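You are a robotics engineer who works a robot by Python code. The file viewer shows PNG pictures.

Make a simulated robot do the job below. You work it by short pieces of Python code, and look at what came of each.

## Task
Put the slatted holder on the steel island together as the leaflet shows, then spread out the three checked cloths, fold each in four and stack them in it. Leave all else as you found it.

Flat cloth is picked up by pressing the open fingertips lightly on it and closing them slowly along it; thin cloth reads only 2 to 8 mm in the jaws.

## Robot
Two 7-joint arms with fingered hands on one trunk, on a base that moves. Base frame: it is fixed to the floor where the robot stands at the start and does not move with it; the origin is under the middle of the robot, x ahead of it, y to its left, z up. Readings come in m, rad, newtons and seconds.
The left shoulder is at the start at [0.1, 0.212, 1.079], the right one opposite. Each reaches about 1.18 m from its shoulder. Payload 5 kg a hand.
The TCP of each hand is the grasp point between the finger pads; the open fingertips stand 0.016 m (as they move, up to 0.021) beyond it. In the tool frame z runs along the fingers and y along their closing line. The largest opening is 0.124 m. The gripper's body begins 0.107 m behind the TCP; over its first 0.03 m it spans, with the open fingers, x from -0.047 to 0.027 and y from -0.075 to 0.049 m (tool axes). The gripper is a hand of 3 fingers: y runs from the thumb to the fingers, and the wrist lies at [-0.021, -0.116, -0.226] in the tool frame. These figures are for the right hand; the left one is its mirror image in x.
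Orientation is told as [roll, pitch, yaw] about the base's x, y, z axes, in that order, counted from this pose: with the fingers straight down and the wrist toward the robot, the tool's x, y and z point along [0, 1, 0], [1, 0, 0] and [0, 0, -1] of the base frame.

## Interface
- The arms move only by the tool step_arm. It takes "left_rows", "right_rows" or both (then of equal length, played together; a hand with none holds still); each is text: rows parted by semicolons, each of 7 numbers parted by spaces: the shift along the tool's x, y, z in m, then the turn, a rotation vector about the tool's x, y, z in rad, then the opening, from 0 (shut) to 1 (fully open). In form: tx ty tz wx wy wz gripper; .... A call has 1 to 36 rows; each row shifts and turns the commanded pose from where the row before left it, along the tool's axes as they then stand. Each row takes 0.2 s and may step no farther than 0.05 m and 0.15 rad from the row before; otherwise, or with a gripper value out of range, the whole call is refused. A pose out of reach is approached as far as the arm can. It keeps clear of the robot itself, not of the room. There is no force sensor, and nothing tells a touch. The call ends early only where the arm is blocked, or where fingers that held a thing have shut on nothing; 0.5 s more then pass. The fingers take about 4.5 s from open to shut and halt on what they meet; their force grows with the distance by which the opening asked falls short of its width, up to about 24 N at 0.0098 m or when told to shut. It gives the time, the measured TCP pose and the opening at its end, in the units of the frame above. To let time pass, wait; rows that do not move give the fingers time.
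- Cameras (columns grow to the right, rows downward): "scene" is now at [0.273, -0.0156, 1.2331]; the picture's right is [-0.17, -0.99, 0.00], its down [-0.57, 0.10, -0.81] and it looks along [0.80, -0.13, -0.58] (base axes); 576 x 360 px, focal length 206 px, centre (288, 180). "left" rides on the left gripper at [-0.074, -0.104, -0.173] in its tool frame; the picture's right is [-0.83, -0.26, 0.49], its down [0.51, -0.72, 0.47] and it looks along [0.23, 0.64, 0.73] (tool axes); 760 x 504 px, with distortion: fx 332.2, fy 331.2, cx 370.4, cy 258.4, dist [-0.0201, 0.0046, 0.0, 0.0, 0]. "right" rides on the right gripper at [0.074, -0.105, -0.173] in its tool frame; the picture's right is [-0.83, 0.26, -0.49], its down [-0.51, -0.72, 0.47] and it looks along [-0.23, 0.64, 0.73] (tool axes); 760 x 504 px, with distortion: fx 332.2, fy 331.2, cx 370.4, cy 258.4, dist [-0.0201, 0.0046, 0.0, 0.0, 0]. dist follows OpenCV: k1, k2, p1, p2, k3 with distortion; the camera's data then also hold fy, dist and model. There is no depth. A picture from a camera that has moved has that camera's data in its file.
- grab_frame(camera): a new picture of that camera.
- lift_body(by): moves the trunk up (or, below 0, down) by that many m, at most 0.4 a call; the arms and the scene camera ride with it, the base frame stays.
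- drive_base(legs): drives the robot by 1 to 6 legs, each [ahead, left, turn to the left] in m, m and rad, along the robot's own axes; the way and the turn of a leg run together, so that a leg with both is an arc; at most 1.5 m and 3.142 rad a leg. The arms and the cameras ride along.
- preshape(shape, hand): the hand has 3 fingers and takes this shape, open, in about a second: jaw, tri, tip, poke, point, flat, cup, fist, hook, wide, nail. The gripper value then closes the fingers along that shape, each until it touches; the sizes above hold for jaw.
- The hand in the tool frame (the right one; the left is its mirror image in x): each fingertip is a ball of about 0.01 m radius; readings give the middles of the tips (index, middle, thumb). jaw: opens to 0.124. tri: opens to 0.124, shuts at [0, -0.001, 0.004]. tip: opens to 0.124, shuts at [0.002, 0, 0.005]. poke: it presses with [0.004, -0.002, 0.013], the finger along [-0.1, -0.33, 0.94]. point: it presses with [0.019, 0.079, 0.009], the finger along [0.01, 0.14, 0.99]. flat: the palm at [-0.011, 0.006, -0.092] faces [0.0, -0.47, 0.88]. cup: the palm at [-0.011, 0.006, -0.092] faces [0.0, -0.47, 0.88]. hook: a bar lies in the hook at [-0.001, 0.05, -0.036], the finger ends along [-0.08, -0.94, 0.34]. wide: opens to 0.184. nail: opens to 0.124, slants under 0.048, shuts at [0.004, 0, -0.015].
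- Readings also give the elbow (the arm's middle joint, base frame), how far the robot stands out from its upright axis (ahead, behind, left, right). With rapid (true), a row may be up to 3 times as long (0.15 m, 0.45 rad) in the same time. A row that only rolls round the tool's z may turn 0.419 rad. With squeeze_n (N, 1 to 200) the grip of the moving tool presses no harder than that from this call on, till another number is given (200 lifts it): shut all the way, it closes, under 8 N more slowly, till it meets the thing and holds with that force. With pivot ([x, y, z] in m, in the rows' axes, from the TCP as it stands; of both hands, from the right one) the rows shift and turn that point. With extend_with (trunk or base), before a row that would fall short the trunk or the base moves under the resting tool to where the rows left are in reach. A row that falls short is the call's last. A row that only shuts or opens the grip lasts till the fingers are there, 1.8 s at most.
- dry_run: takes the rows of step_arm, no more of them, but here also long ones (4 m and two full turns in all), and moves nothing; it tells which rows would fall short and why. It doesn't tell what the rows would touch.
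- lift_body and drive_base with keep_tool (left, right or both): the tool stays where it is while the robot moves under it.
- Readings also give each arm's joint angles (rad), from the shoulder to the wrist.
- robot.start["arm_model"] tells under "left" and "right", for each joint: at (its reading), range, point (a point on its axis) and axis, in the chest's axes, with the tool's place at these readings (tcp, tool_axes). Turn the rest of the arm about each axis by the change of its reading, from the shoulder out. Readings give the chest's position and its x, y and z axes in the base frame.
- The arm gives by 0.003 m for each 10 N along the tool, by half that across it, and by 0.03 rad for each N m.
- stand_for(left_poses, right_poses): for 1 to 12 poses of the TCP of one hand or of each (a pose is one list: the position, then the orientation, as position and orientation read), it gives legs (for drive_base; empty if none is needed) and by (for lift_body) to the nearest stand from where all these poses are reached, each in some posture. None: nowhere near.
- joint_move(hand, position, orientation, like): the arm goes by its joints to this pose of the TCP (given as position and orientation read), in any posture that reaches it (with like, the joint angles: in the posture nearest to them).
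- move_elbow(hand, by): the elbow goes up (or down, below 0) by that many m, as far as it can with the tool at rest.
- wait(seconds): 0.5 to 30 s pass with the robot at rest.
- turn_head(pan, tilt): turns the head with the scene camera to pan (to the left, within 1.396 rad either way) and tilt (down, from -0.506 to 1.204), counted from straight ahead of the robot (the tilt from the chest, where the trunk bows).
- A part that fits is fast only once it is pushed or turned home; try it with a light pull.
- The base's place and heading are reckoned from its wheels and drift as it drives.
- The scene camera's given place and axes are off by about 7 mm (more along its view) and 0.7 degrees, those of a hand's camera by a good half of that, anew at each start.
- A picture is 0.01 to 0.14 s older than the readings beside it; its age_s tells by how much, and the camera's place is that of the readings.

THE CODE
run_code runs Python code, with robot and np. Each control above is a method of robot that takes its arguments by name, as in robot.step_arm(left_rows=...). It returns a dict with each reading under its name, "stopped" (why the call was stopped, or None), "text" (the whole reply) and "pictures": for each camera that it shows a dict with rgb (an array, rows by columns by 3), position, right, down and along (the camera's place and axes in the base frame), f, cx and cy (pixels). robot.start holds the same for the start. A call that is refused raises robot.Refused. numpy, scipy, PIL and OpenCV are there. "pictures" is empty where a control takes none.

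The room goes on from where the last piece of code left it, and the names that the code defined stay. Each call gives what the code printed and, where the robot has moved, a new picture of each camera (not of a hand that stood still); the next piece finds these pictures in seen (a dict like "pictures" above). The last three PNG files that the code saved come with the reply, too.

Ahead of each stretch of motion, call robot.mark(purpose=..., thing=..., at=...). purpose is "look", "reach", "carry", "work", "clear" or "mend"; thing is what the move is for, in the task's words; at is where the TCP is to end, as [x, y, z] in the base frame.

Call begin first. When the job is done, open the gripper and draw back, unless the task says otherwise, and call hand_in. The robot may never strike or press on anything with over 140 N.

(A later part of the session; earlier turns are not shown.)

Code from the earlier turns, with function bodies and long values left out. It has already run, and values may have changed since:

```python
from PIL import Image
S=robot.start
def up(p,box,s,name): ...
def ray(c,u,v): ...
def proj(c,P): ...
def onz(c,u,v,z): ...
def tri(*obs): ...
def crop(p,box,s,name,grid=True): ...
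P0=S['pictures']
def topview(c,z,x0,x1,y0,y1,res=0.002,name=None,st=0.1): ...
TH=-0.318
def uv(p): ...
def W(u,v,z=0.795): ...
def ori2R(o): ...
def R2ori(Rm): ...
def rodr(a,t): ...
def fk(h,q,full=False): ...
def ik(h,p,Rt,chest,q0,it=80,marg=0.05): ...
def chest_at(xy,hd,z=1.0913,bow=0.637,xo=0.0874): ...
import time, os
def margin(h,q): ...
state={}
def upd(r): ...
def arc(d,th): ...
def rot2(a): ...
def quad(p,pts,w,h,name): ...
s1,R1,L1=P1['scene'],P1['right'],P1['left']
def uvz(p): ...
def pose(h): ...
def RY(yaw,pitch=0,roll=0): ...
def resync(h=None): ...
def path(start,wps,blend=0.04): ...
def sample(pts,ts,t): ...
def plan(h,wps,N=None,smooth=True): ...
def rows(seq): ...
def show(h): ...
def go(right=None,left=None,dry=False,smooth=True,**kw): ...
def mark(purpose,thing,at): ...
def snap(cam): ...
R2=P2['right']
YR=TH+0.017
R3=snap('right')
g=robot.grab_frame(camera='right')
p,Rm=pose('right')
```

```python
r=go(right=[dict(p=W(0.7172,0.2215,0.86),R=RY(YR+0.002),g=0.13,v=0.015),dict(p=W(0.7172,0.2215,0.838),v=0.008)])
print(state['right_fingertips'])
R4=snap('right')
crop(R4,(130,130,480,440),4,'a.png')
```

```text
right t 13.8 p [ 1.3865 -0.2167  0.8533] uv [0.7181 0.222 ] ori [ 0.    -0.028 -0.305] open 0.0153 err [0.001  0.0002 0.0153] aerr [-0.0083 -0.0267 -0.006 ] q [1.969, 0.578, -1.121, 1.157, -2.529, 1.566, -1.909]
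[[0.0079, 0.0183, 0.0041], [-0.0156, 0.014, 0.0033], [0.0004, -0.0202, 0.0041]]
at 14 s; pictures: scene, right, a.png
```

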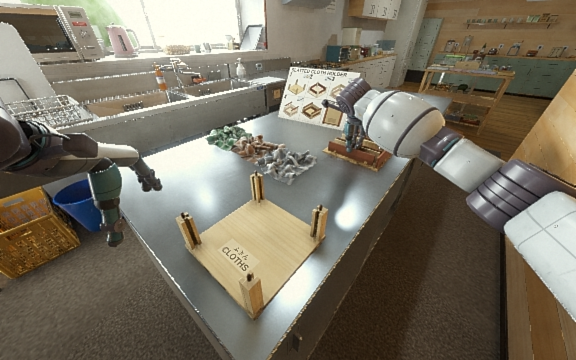

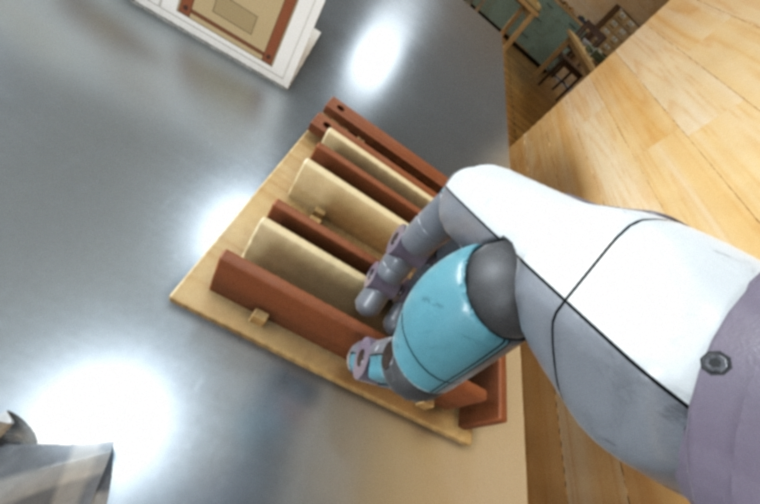

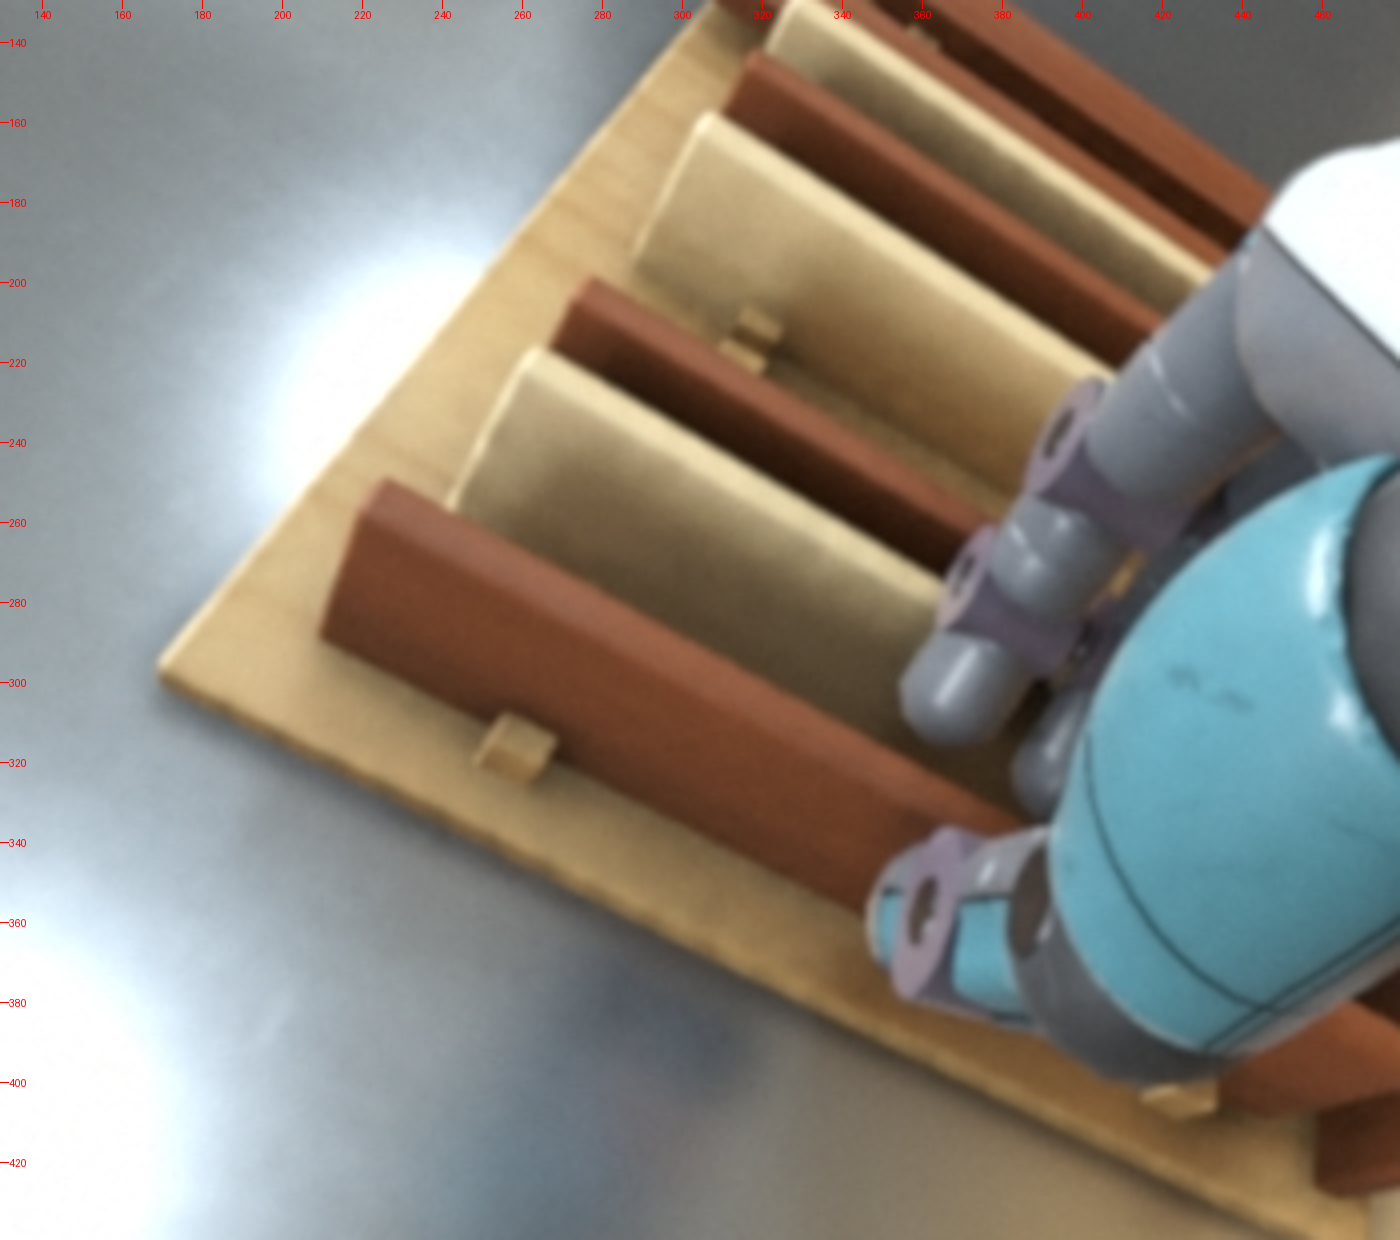

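```python
p,Rm=pose('right')
def toolcam(c,p,Rm):
    d=dict(c); d['position']=Rm.T@(c['position']-p)
    for k in('right','down','along'): d[k]=Rm.T@c[k]
    return d
TC=toolcam(R4,p,Rm); print({k:TC[k] for k in('position','right','down','along')})
def onplane(c,u,v,n,d):
    o,r=ray(c,u,v); n=np.array(n,float); return o+r*(d-o@n)/(r@n)
print(proj(TC,np.array(state['right_fingertips'])))
for x in (0.016,0.018,0.020):
    print(x,onplane(TC,371,273,[1,0,0],x),onplane(TC,395,236,[1,0,0],x))
for x in (0.011,0.013,0.015): print('thumb hub',onplane(TC,361,357,[1,0,0],x))
for z in (0.843,0.848):
  for n,a in dict(d1=(223,252),l1=(261,218),d2=(275,200.5),l2=(305.5,159.5),d3=(318,144)).items(): print(z,n,uv(onz(R4,*a,z)))
print(tri((R2,49.5,175),(R4,223,252)),uvz(tri((R2,109.5,144.3),(R4,275,200.5))[0]),uvz(tri((R2,22.3,211),(R4,169,296.5))[0]))
crop(snap('scene'),(320,100,400,180),12,'a.png')
```

```text
{'position': array([ 0.0735, -0.1043, -0.1741]), 'right': array([-0.8305,  0.2611, -0.4921]), 'down': array([-0.5061, -0.7226,  0.4708]), 'along': array([-0.2328,  0.64  ,  0.7322])}
[[368.6574 300.5136]
 [396.227  321.4772]
 [362.1646 357.1604]]
0.016 [ 0.016   0.0322 -0.0055] [ 0.016   0.0524 -0.0272]
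0.018 [ 0.018   0.0274 -0.0113] [ 0.018   0.0469 -0.0323]
0.02 [ 0.02    0.0227 -0.0172] [ 0.02    0.0415 -0.0374]
thumb hub [ 0.011  -0.0319 -0.0202]
thumb hub [ 0.013  -0.0342 -0.0251]
thumb hub [ 0.015  -0.0365 -0.03  ]
0.843 d1 [0.718  0.3243]
0.843 l1 [0.7551 0.3189]
0.843 d2 [0.7754 0.3186]
0.843 l2 [0.8326 0.3192]
0.843 d3 [0.8601 0.3189]
0.848 d1 [0.715  0.3234]
0.848 l1 [0.7511 0.3182]
0.848 d2 [0.7708 0.3179]
0.848 l2 [0.8264 0.3185]
0.848 d3 [0.8532 0.3182]
(array([ 1.4177, -0.1194,  0.8429]), [0.0007, 0.0007]) [0.7734 0.3181 0.8438] [0.698  0.341  0.7964]
at 14 s; pictures: a.png
```

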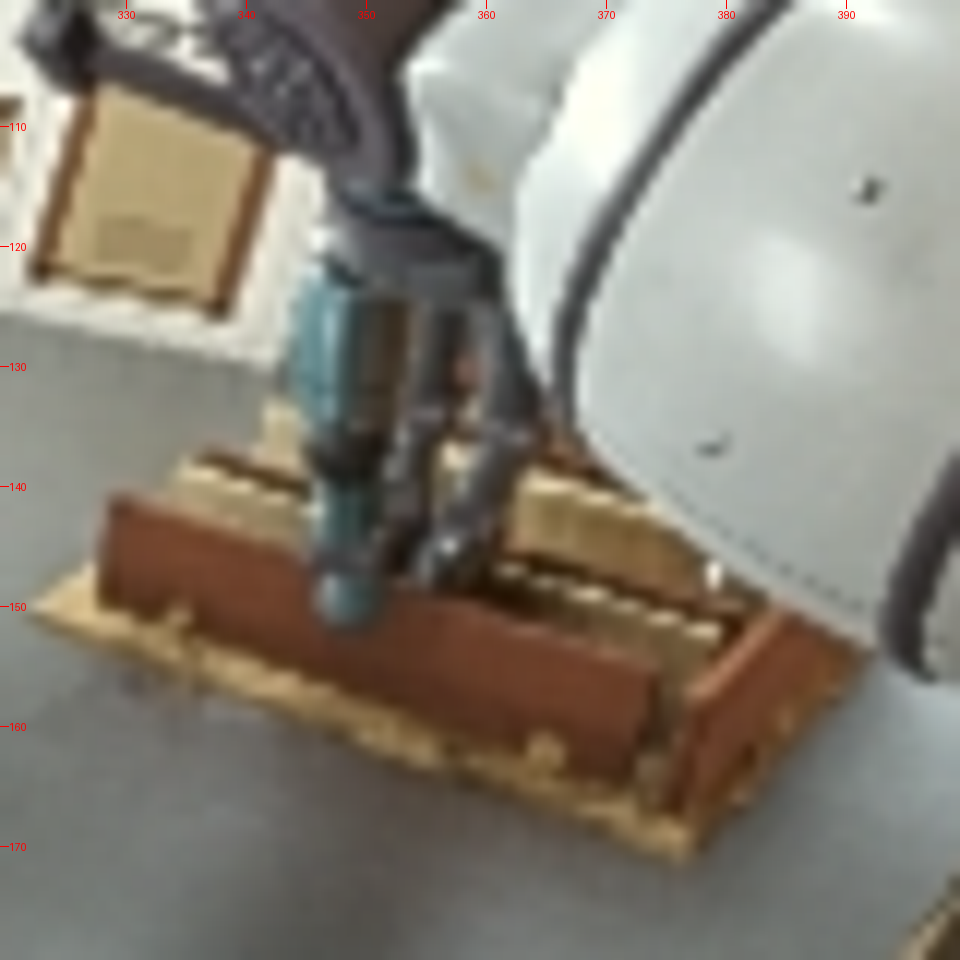

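```python
def multi(items,name,s=8):
    from PIL import ImageDraw
    ims=[]
    for c,box in items:
        crop(c,box,s,'tmp.png'); ims.append(Image.open('tmp.png').copy())
    os.remove('tmp.png')
    Wd=sum(i.width for i in ims); H=max(i.height for i in ims)
    out=Image.new('RGB',(Wd,H)); x=0
    for i in ims: out.paste(i,(x,0)); x+=i.width
    out.save(name)
multi([(P0['right'],(365,195,440,285)),(P0['right'],(305,390,390,485))],'a.png')
multi([(P0['left'],(300,195,380,285)),(P0['left'],(350,390,440,485))],'b.png')
for h in('right','left'):
    p_,R_=np.array(S[h+'_position']),ori2R(S[h+'_orientation'])
    print(h,proj(toolcam(P0[h],p_,R_),np.array(S[h+'_fingertips'])))
```

```text
right [[385.4068 245.7185]
 [410.2204 261.3136]
 [335.7504 449.3201]]
left [[354.7583 245.0308]
 [329.3346 261.6612]
 [403.5772 448.7842]]
at 14 s; pictures: a.png, b.png
```

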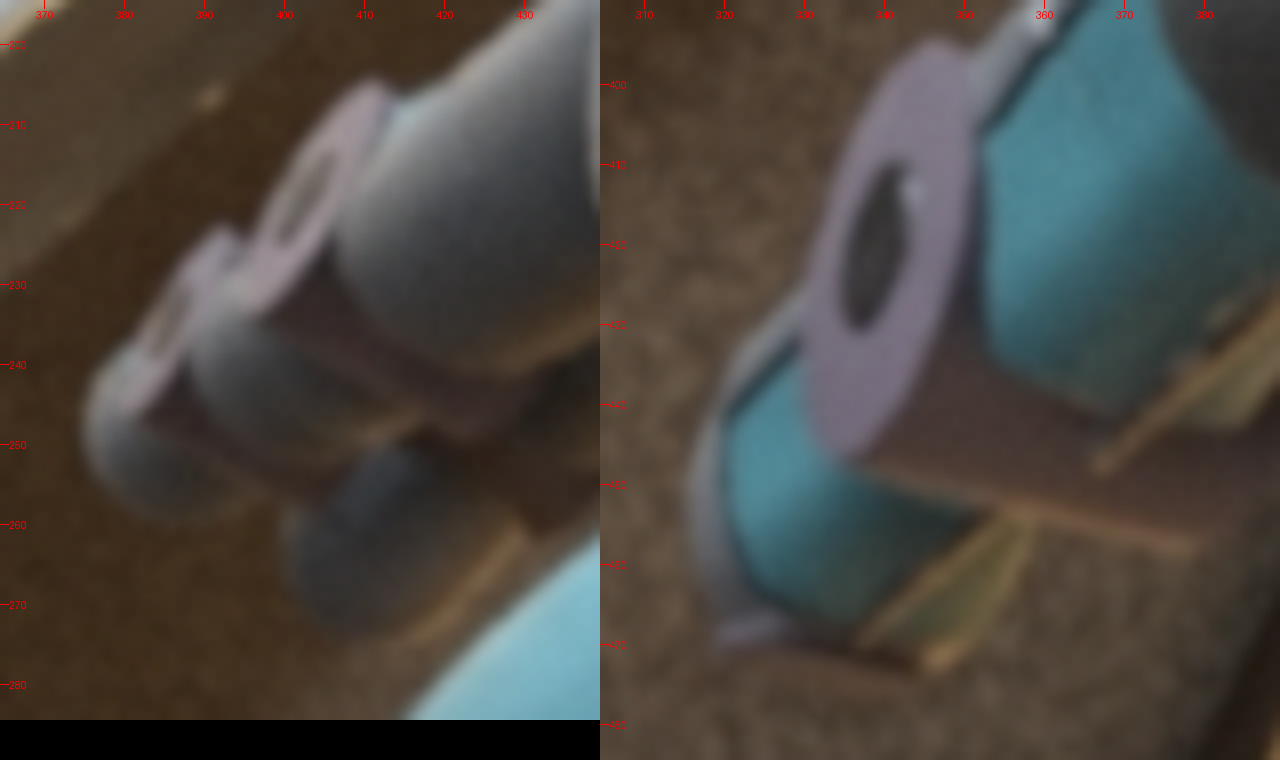

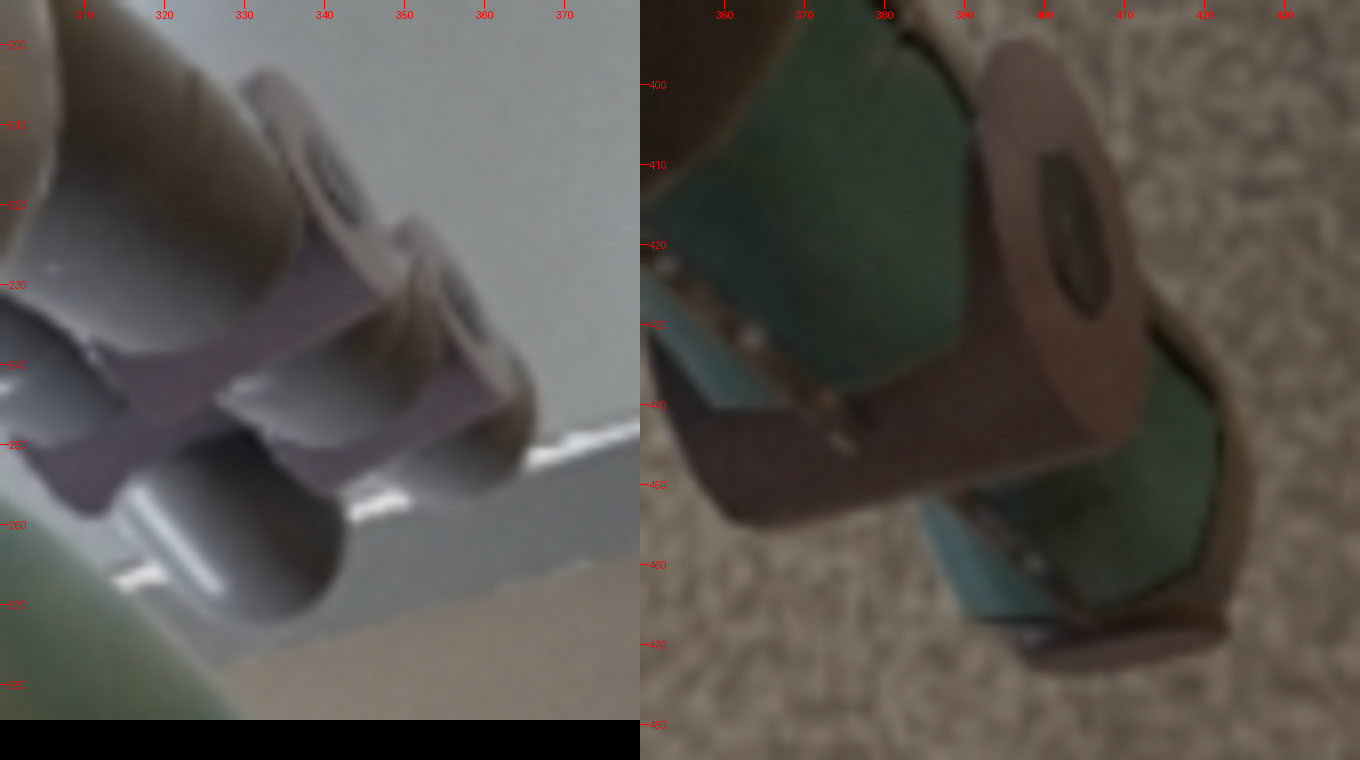

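```python
mark("reach","dark slat",W(0.712,0.2215,0.8455))
r=go(right=[dict(p=W(0.712,0.2215,0.8455),n=2)])
print(state['right_fingertips'])
r=go(right=[dict(g=0,n=1)],squeeze_n=15)
print(state['right_fingertips'])
R5=snap('right')
crop(R5,(130,130,500,440),4,'a.png')
```

```text
right t 14.7 p [ 1.3807 -0.2141  0.8547] uv [0.7118 0.2226] ori [-0.002 -0.021 -0.305] open 0.0154 err [0.0001 0.0011 0.0092] aerr [-0.0082 -0.0195 -0.006 ] q [1.969, 0.581, -1.121, 1.178, -2.524, 1.583, -1.902]
[[0.0079, 0.0183, 0.0041], [-0.0162, 0.0204, 0.0063], [0.0004, -0.0202, 0.0041]]
right t 16.0 p [ 1.3811 -0.2147  0.8543] uv [0.7124 0.2222] ori [-0.002 -0.016 -0.303] open 0.004 err [0.0005 0.0005 0.0088] aerr [-0.0067 -0.0147 -0.004 ] q [1.969, 0.581, -1.119, 1.173, -2.519, 1.58, -1.906]
[[0.0078, 0.0091, 0.0052], [-0.0162, 0.0105, 0.0032], [-0.0003, -0.0137, 0.003]]
at 16 s; pictures: scene, right, a.png
```

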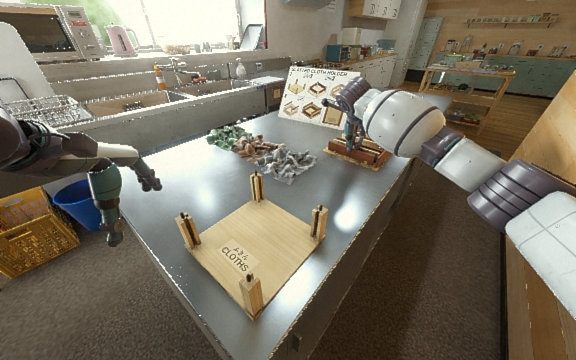

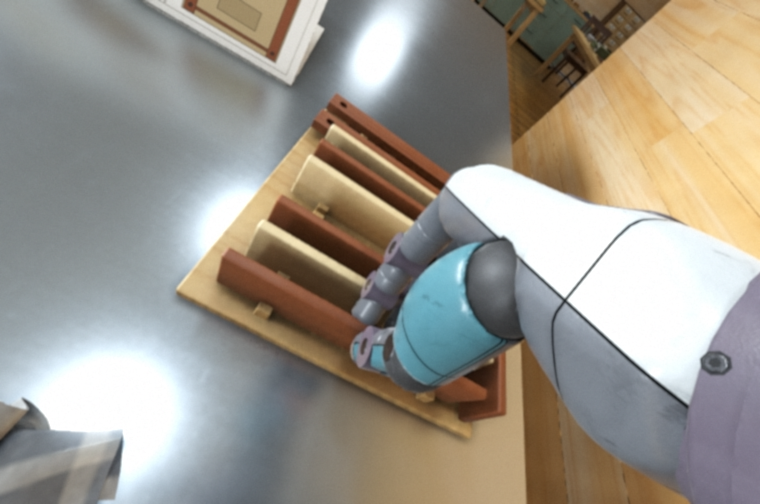

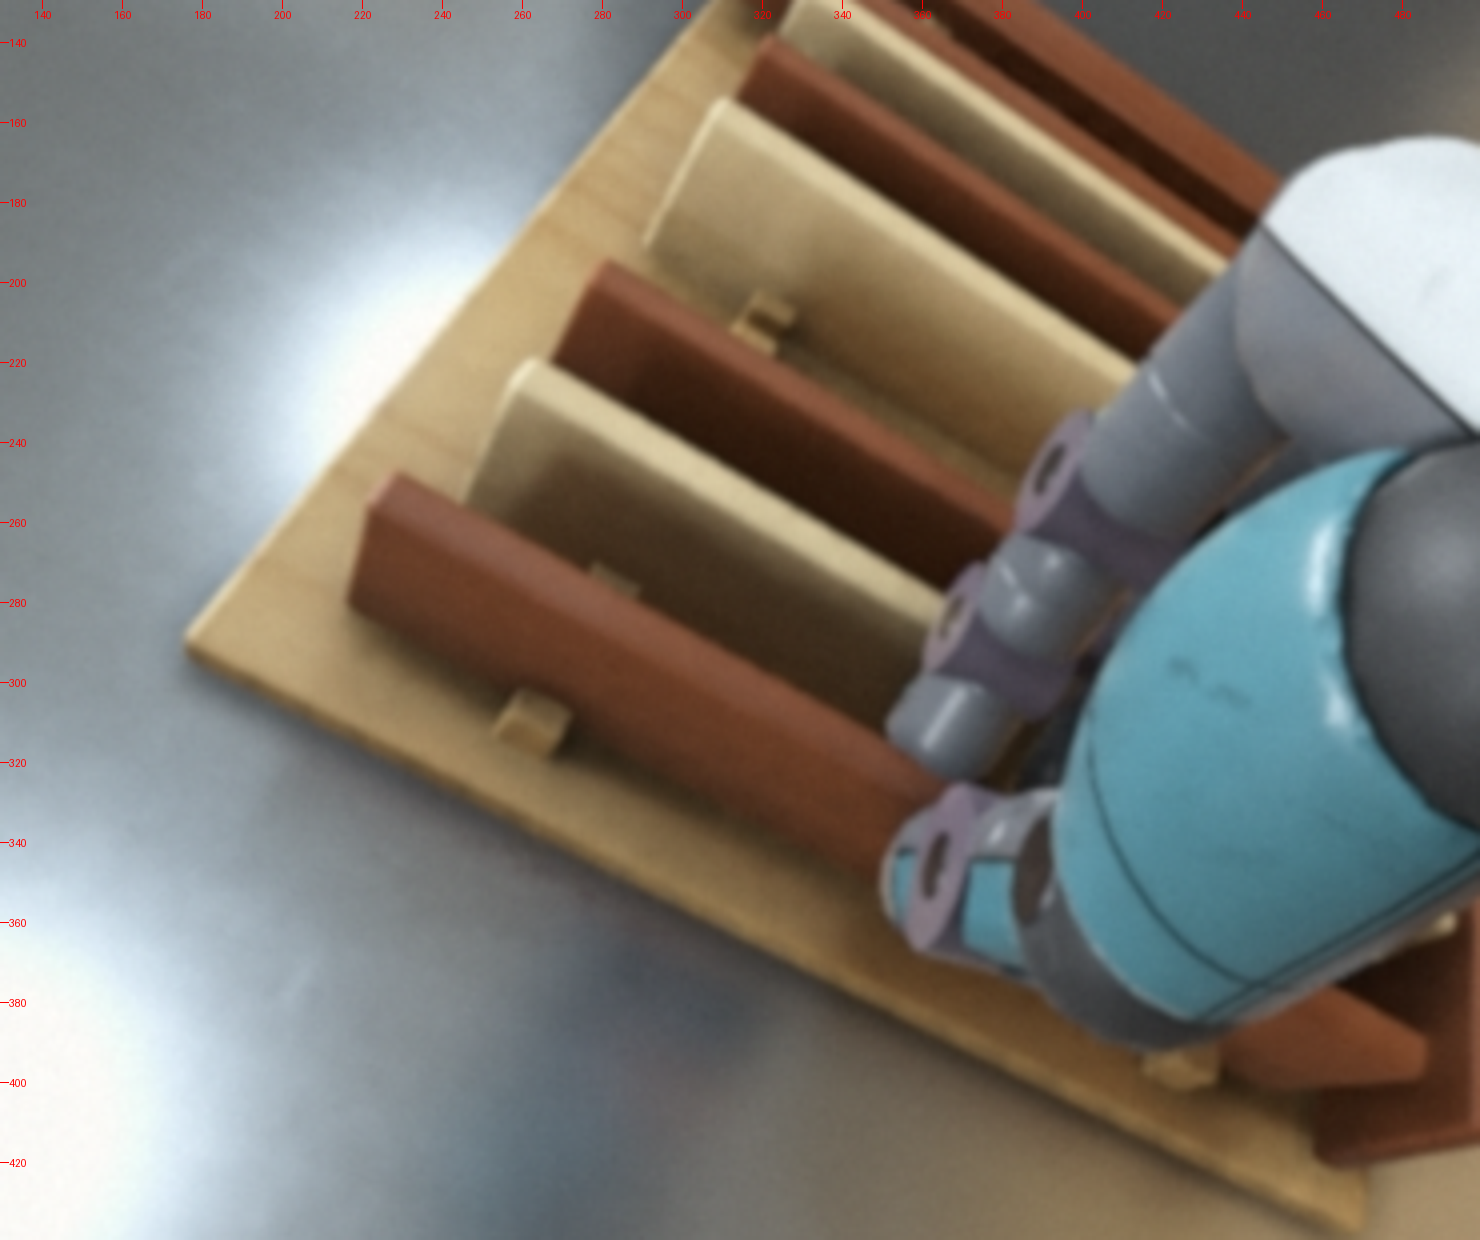

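```python
print(r['text'])
print(uvz(np.array(state['right_elbow'])))
def chest(): return np.array(state['chest position']),np.array(state['chest axes']).T
cp,cR=chest()
pp,RR,pts,axs=fk('right',state['right_joint angles'],True)
print([uvz(cR@a+cp) for a in pts],uvz(cR@pp+cp))
crop(snap('scene'),(300,50,576,260),5,'a.png')
for z in (0.843,0.849):
  for n,a in dict(d1=(225.5,250.5),l1=(259.5,221.5),d2=(278.5,196),l2=(308.5,155.5),d1r=(486,393)).items(): print(z,n,uv(onz(R5,*a,z)))
```

```text
t: 16.0
left_position: [0.7426, 0.1194, 0.9561]
left_orientation: [0.002, -0.007, 0.492]
left_opening: 0.1237
left_shape: jaw
left_fingertips: [[-0.0091, 0.0711, 0.0033], [0.0165, 0.0722, 0.005], [0.0006, -0.0714, 0.0026]]
left_joint angles: [1.504, 1.035, -0.452, 2.407, 1.07, -1.831, 0.951]
left_elbow: [0.332, 0.3002, 0.937]
right_position: [1.3811, -0.2147, 0.8543]
right_orientation: [-0.002, -0.016, -0.303]
right_opening: 0.004
right_shape: jaw
right_fingertips: [[0.0078, 0.0091, 0.0052], [-0.0162, 0.0105, 0.0032], [-0.0003, -0.0137, 0.003]]
right_joint angles: [1.969, 0.581, -1.119, 1.173, -2.519, 1.58, -1.906]
right_elbow: [1.001, -0.5471, 0.9952]
right joints allow a turn about the tool's z of: [1.047, -1.047]
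trunk travel left (down, up): [-0.268, 0.296]
robot x, y, heading: [0.3366, -0.3915, 0.492]
stands out: [1.06, 0.3, 0.71, 0.54]
chest position: [0.4132, -0.3527, 1.091]
chest axes: [[0.7103, 0.3782, -0.5937], [-0.4704, 0.8824, -0.0008], [0.5236, 0.2798, 0.8047]]
head pan, tilt: [-0.098, 0.621]
[ 0.4552 -0.2124  0.9952]
[array([-0.0602, -0.2884,  1.0792]), array([ 0.0003, -0.3462,  1.0793]), array([ 0.1378, -0.3163,  1.0512]), array([ 0.4536, -0.213 ,  0.9965]), array([ 0.5214, -0.0852,  1.015 ]), array([0.5939, 0.1994, 1.0773]), array([0.6276, 0.1998, 1.034 ])] [0.7131 0.2219 0.8537]
0.843 d1 [0.7144 0.3239]
0.843 l1 [0.7464 0.3185]
0.843 d2 [0.7752 0.3187]
0.843 l2 [0.8325 0.3195]
0.843 d1r [0.7175 0.1157]
0.849 d1 [0.7108 0.3229]
0.849 l1 [0.7417 0.3177]
0.849 d2 [0.7696 0.3179]
0.849 l2 [0.825  0.3186]
0.849 d1r [0.7138 0.1216]
at 16 s; pictures: a.png
```

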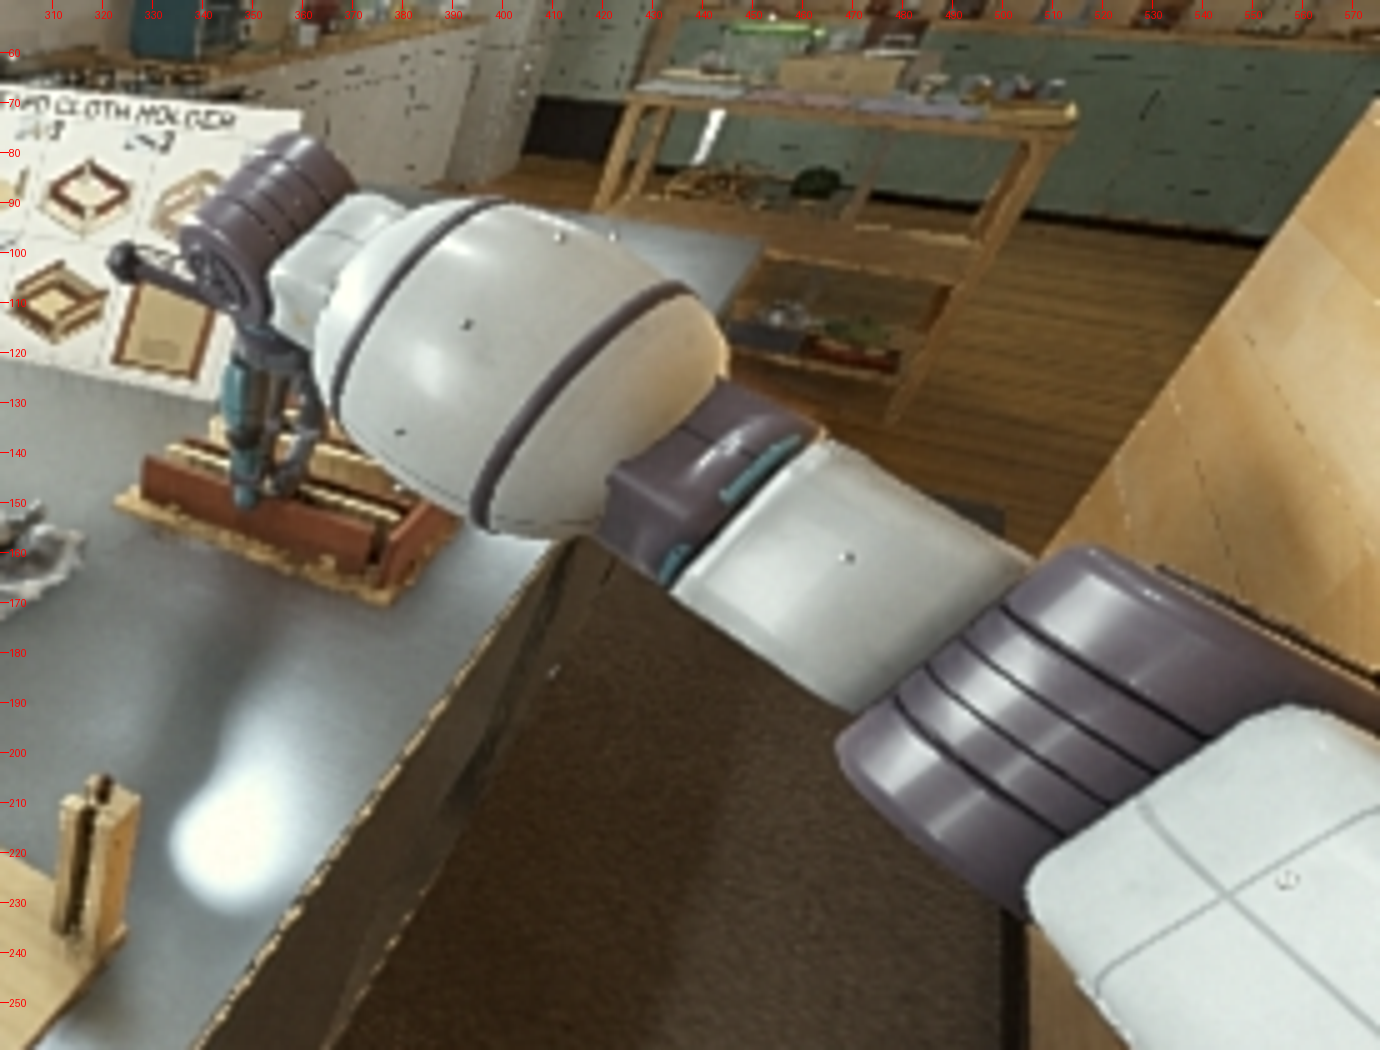

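```python
mark("mend","dark slat",W(0.7095,0.2215,0.8455))
r=go(right=[dict(p=W(0.7085,0.2215,0.857),R=RY(YR+0.004,-0.17),n=3),dict(p=W(0.7025,0.2215,0.856),g=0.125,n=3),dict(p=W(0.7035,0.2215,0.8445),n=3)],smooth=False)
print(state['right_fingertips'])
R5=snap('right')
crop(R5,(130,130,500,440),4,'a.png')
```

```text
right t 18.3 p [ 1.3729 -0.2121  0.8486] uv [0.7037 0.2221] ori [-0.002 -0.176 -0.298] open 0.0156 err [0.0004 0.0005 0.0041] aerr [-0.0036 -0.0052 -0.0013] q [1.977, 0.628, -1.241, 1.309, -2.613, 1.557, -1.772]
[[0.0085, 0.0183, 0.0048], [-0.0153, 0.0179, 0.0049], [0.0001, -0.0187, 0.0045]]
at 18 s; pictures: scene, right, a.png
```

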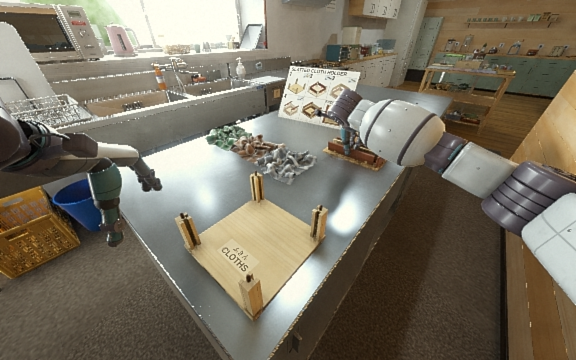

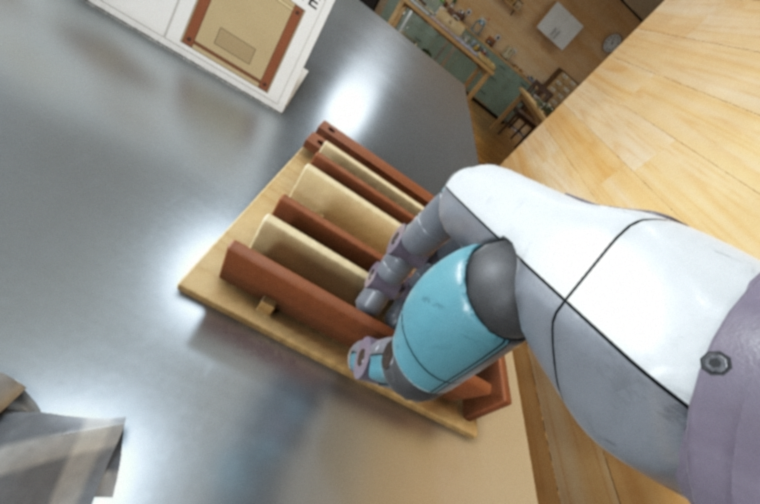

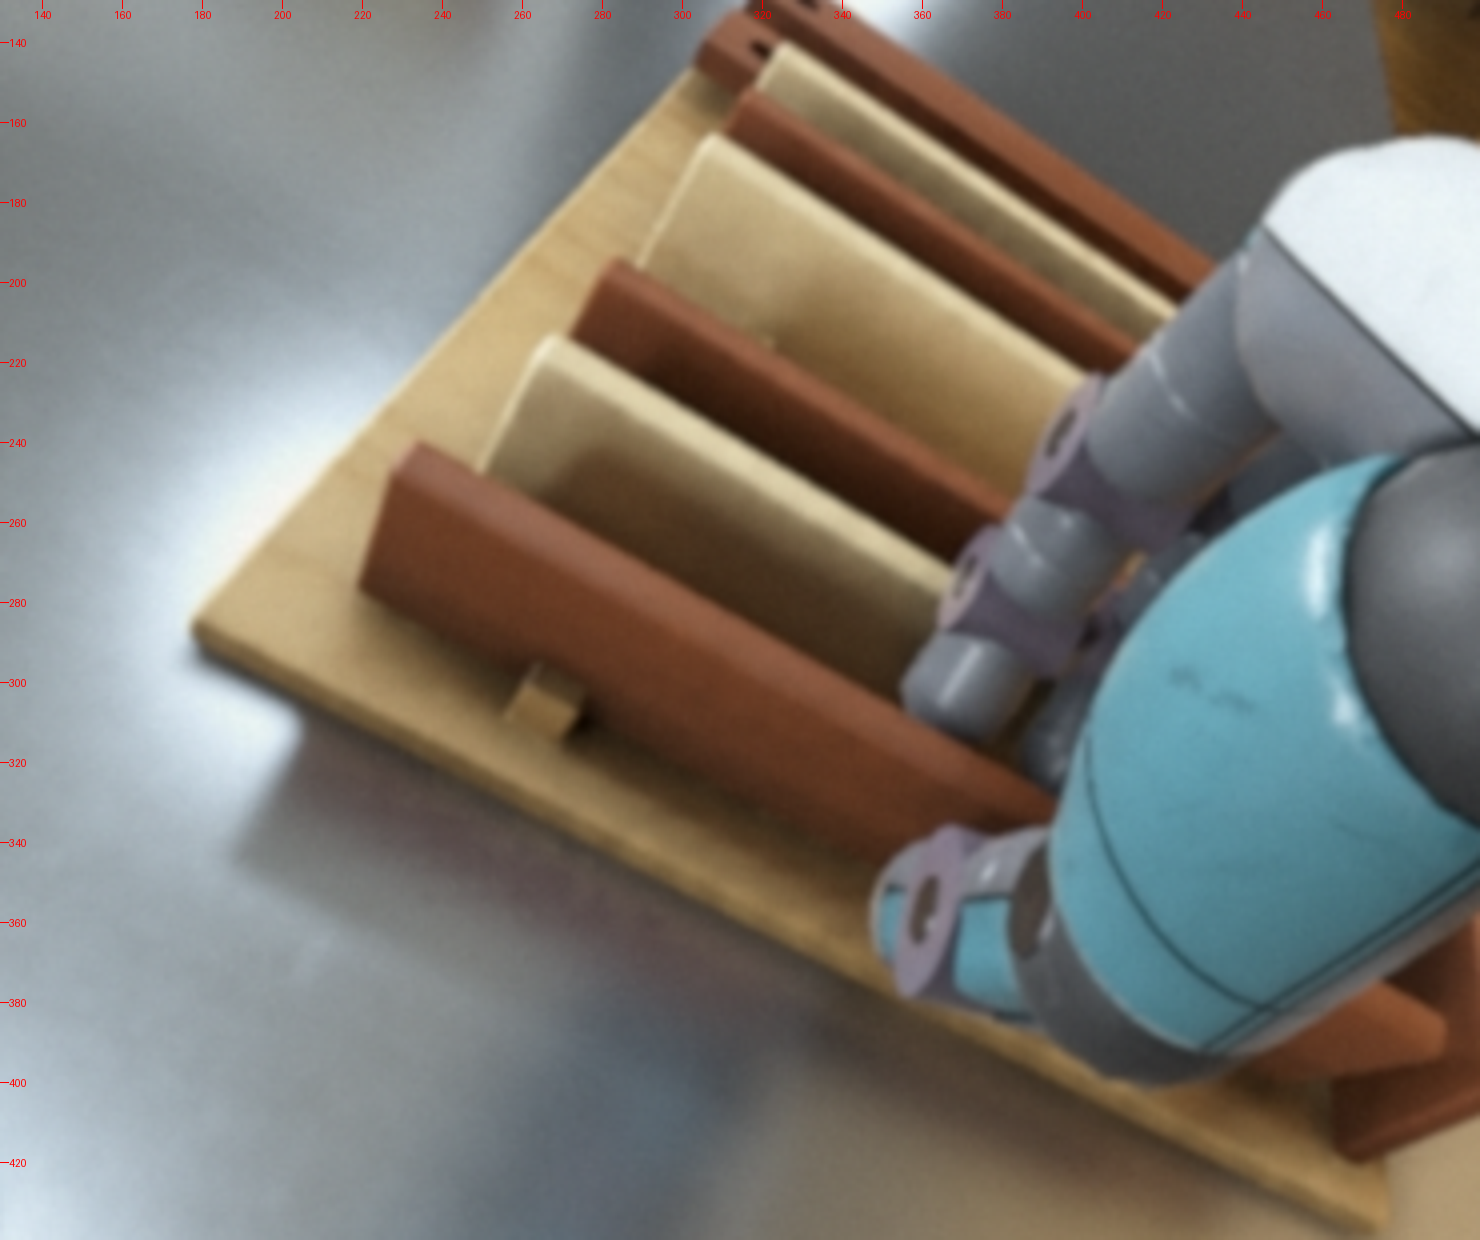

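```python
r=go(right=[dict(p=W(0.706,0.2215,0.8445),g=0.0,n=2),dict(n=3)],smooth=False,squeeze_n=20)
print(state['right_fingertips'])
R6=snap('right')
crop(R6,(130,130,500,440),4,'a.png')
```

```text
right t 19.6 p [ 1.3765 -0.2132  0.8489] uv [0.7075 0.2222] ori [-0.002 -0.178 -0.297] open 0.0095 err [0.0016 0.0001 0.0044] aerr [-0.0042 -0.0071 -0.0003] q [1.981, 0.627, -1.243, 1.3, -2.613, 1.55, -1.777]
[[0.0077, 0.0118, 0.0035], [-0.0156, 0.0135, 0.004], [0.0003, -0.0103, 0.0019]]
at 20 s; pictures: scene, right, a.png
```

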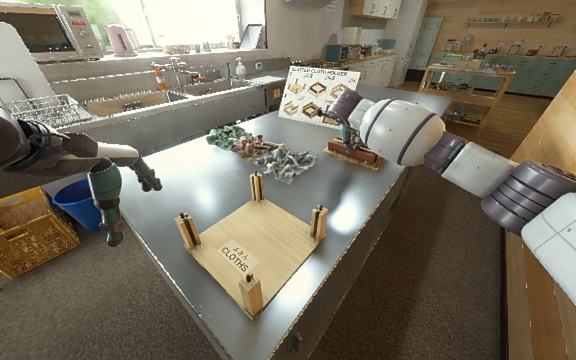

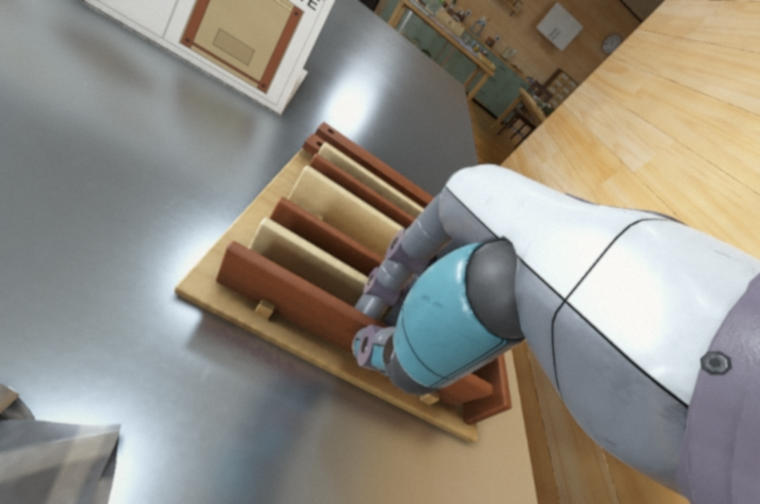

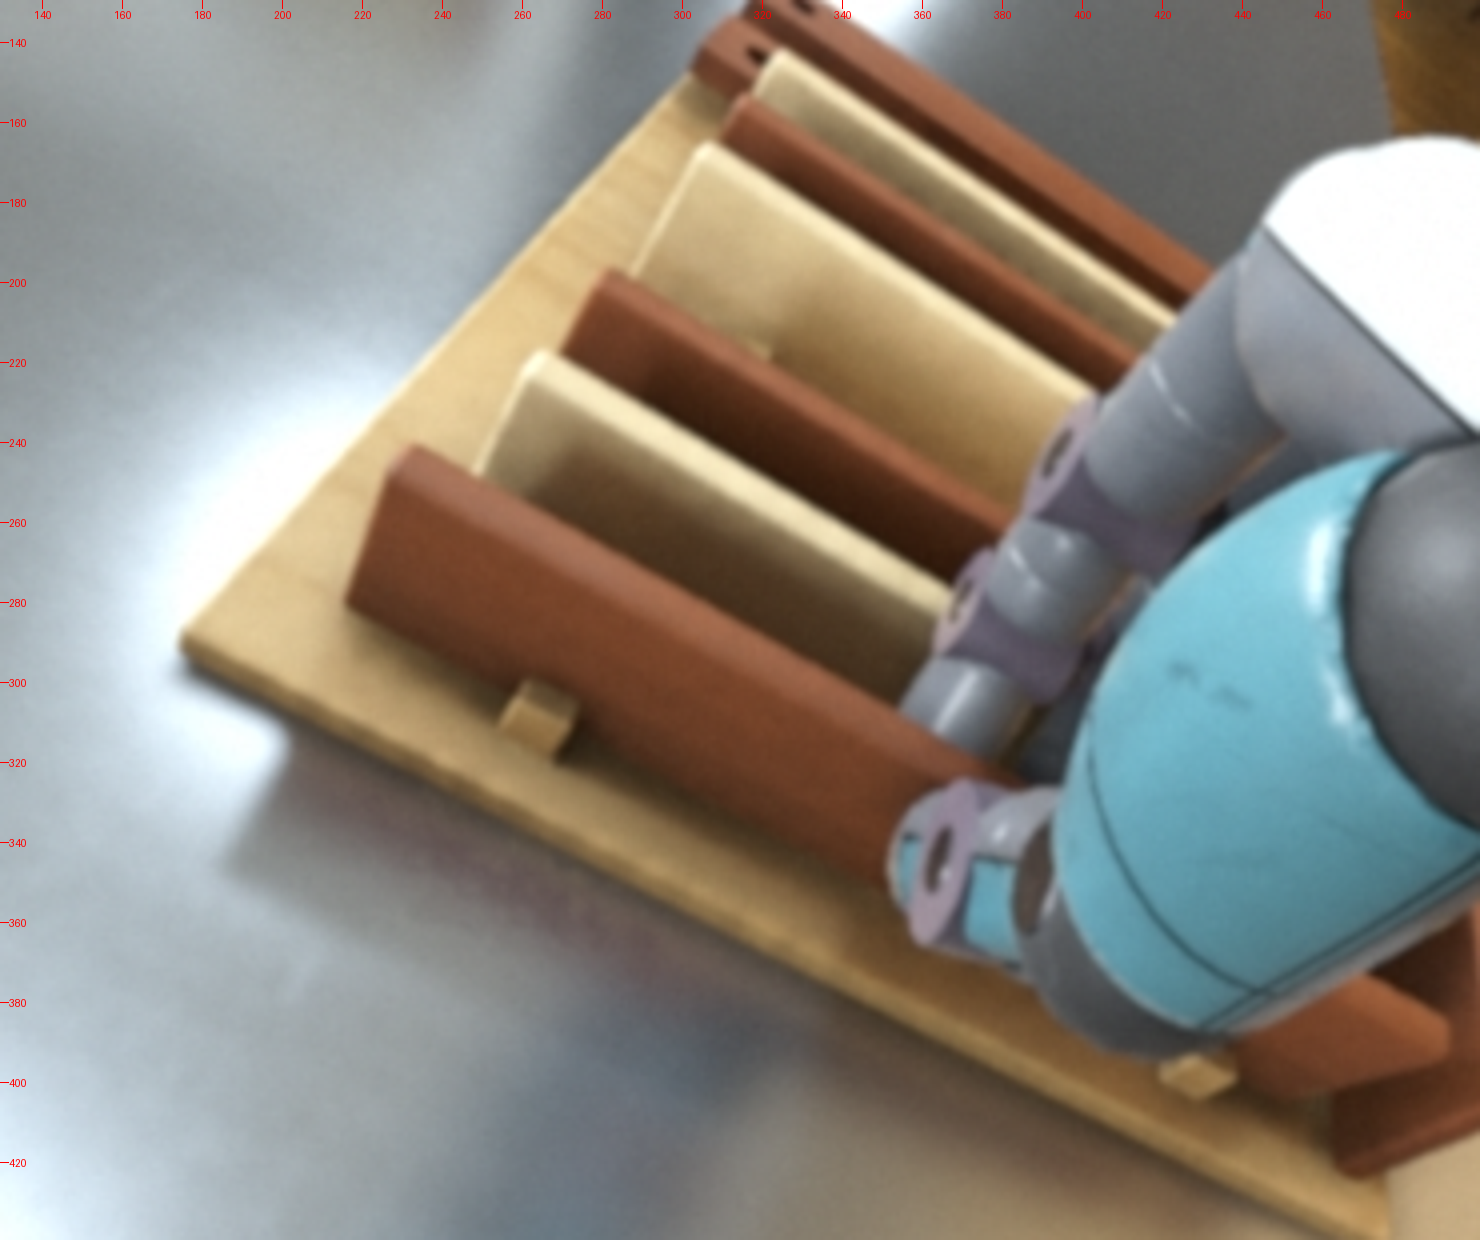

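```python
L2=snap('left'); s2=snap('scene')
multi([(L2,(440,255,530,360)),(L2,(515,60,590,170))],'a.png',8)
multi([(R1,(25,45,100,155)),(R1,(45,240,130,335))],'b.png',8)
crop(s2,(165,160,340,325),8,'c.png')
```

```text
at 20 s; pictures: a.png, b.png, c.png
```

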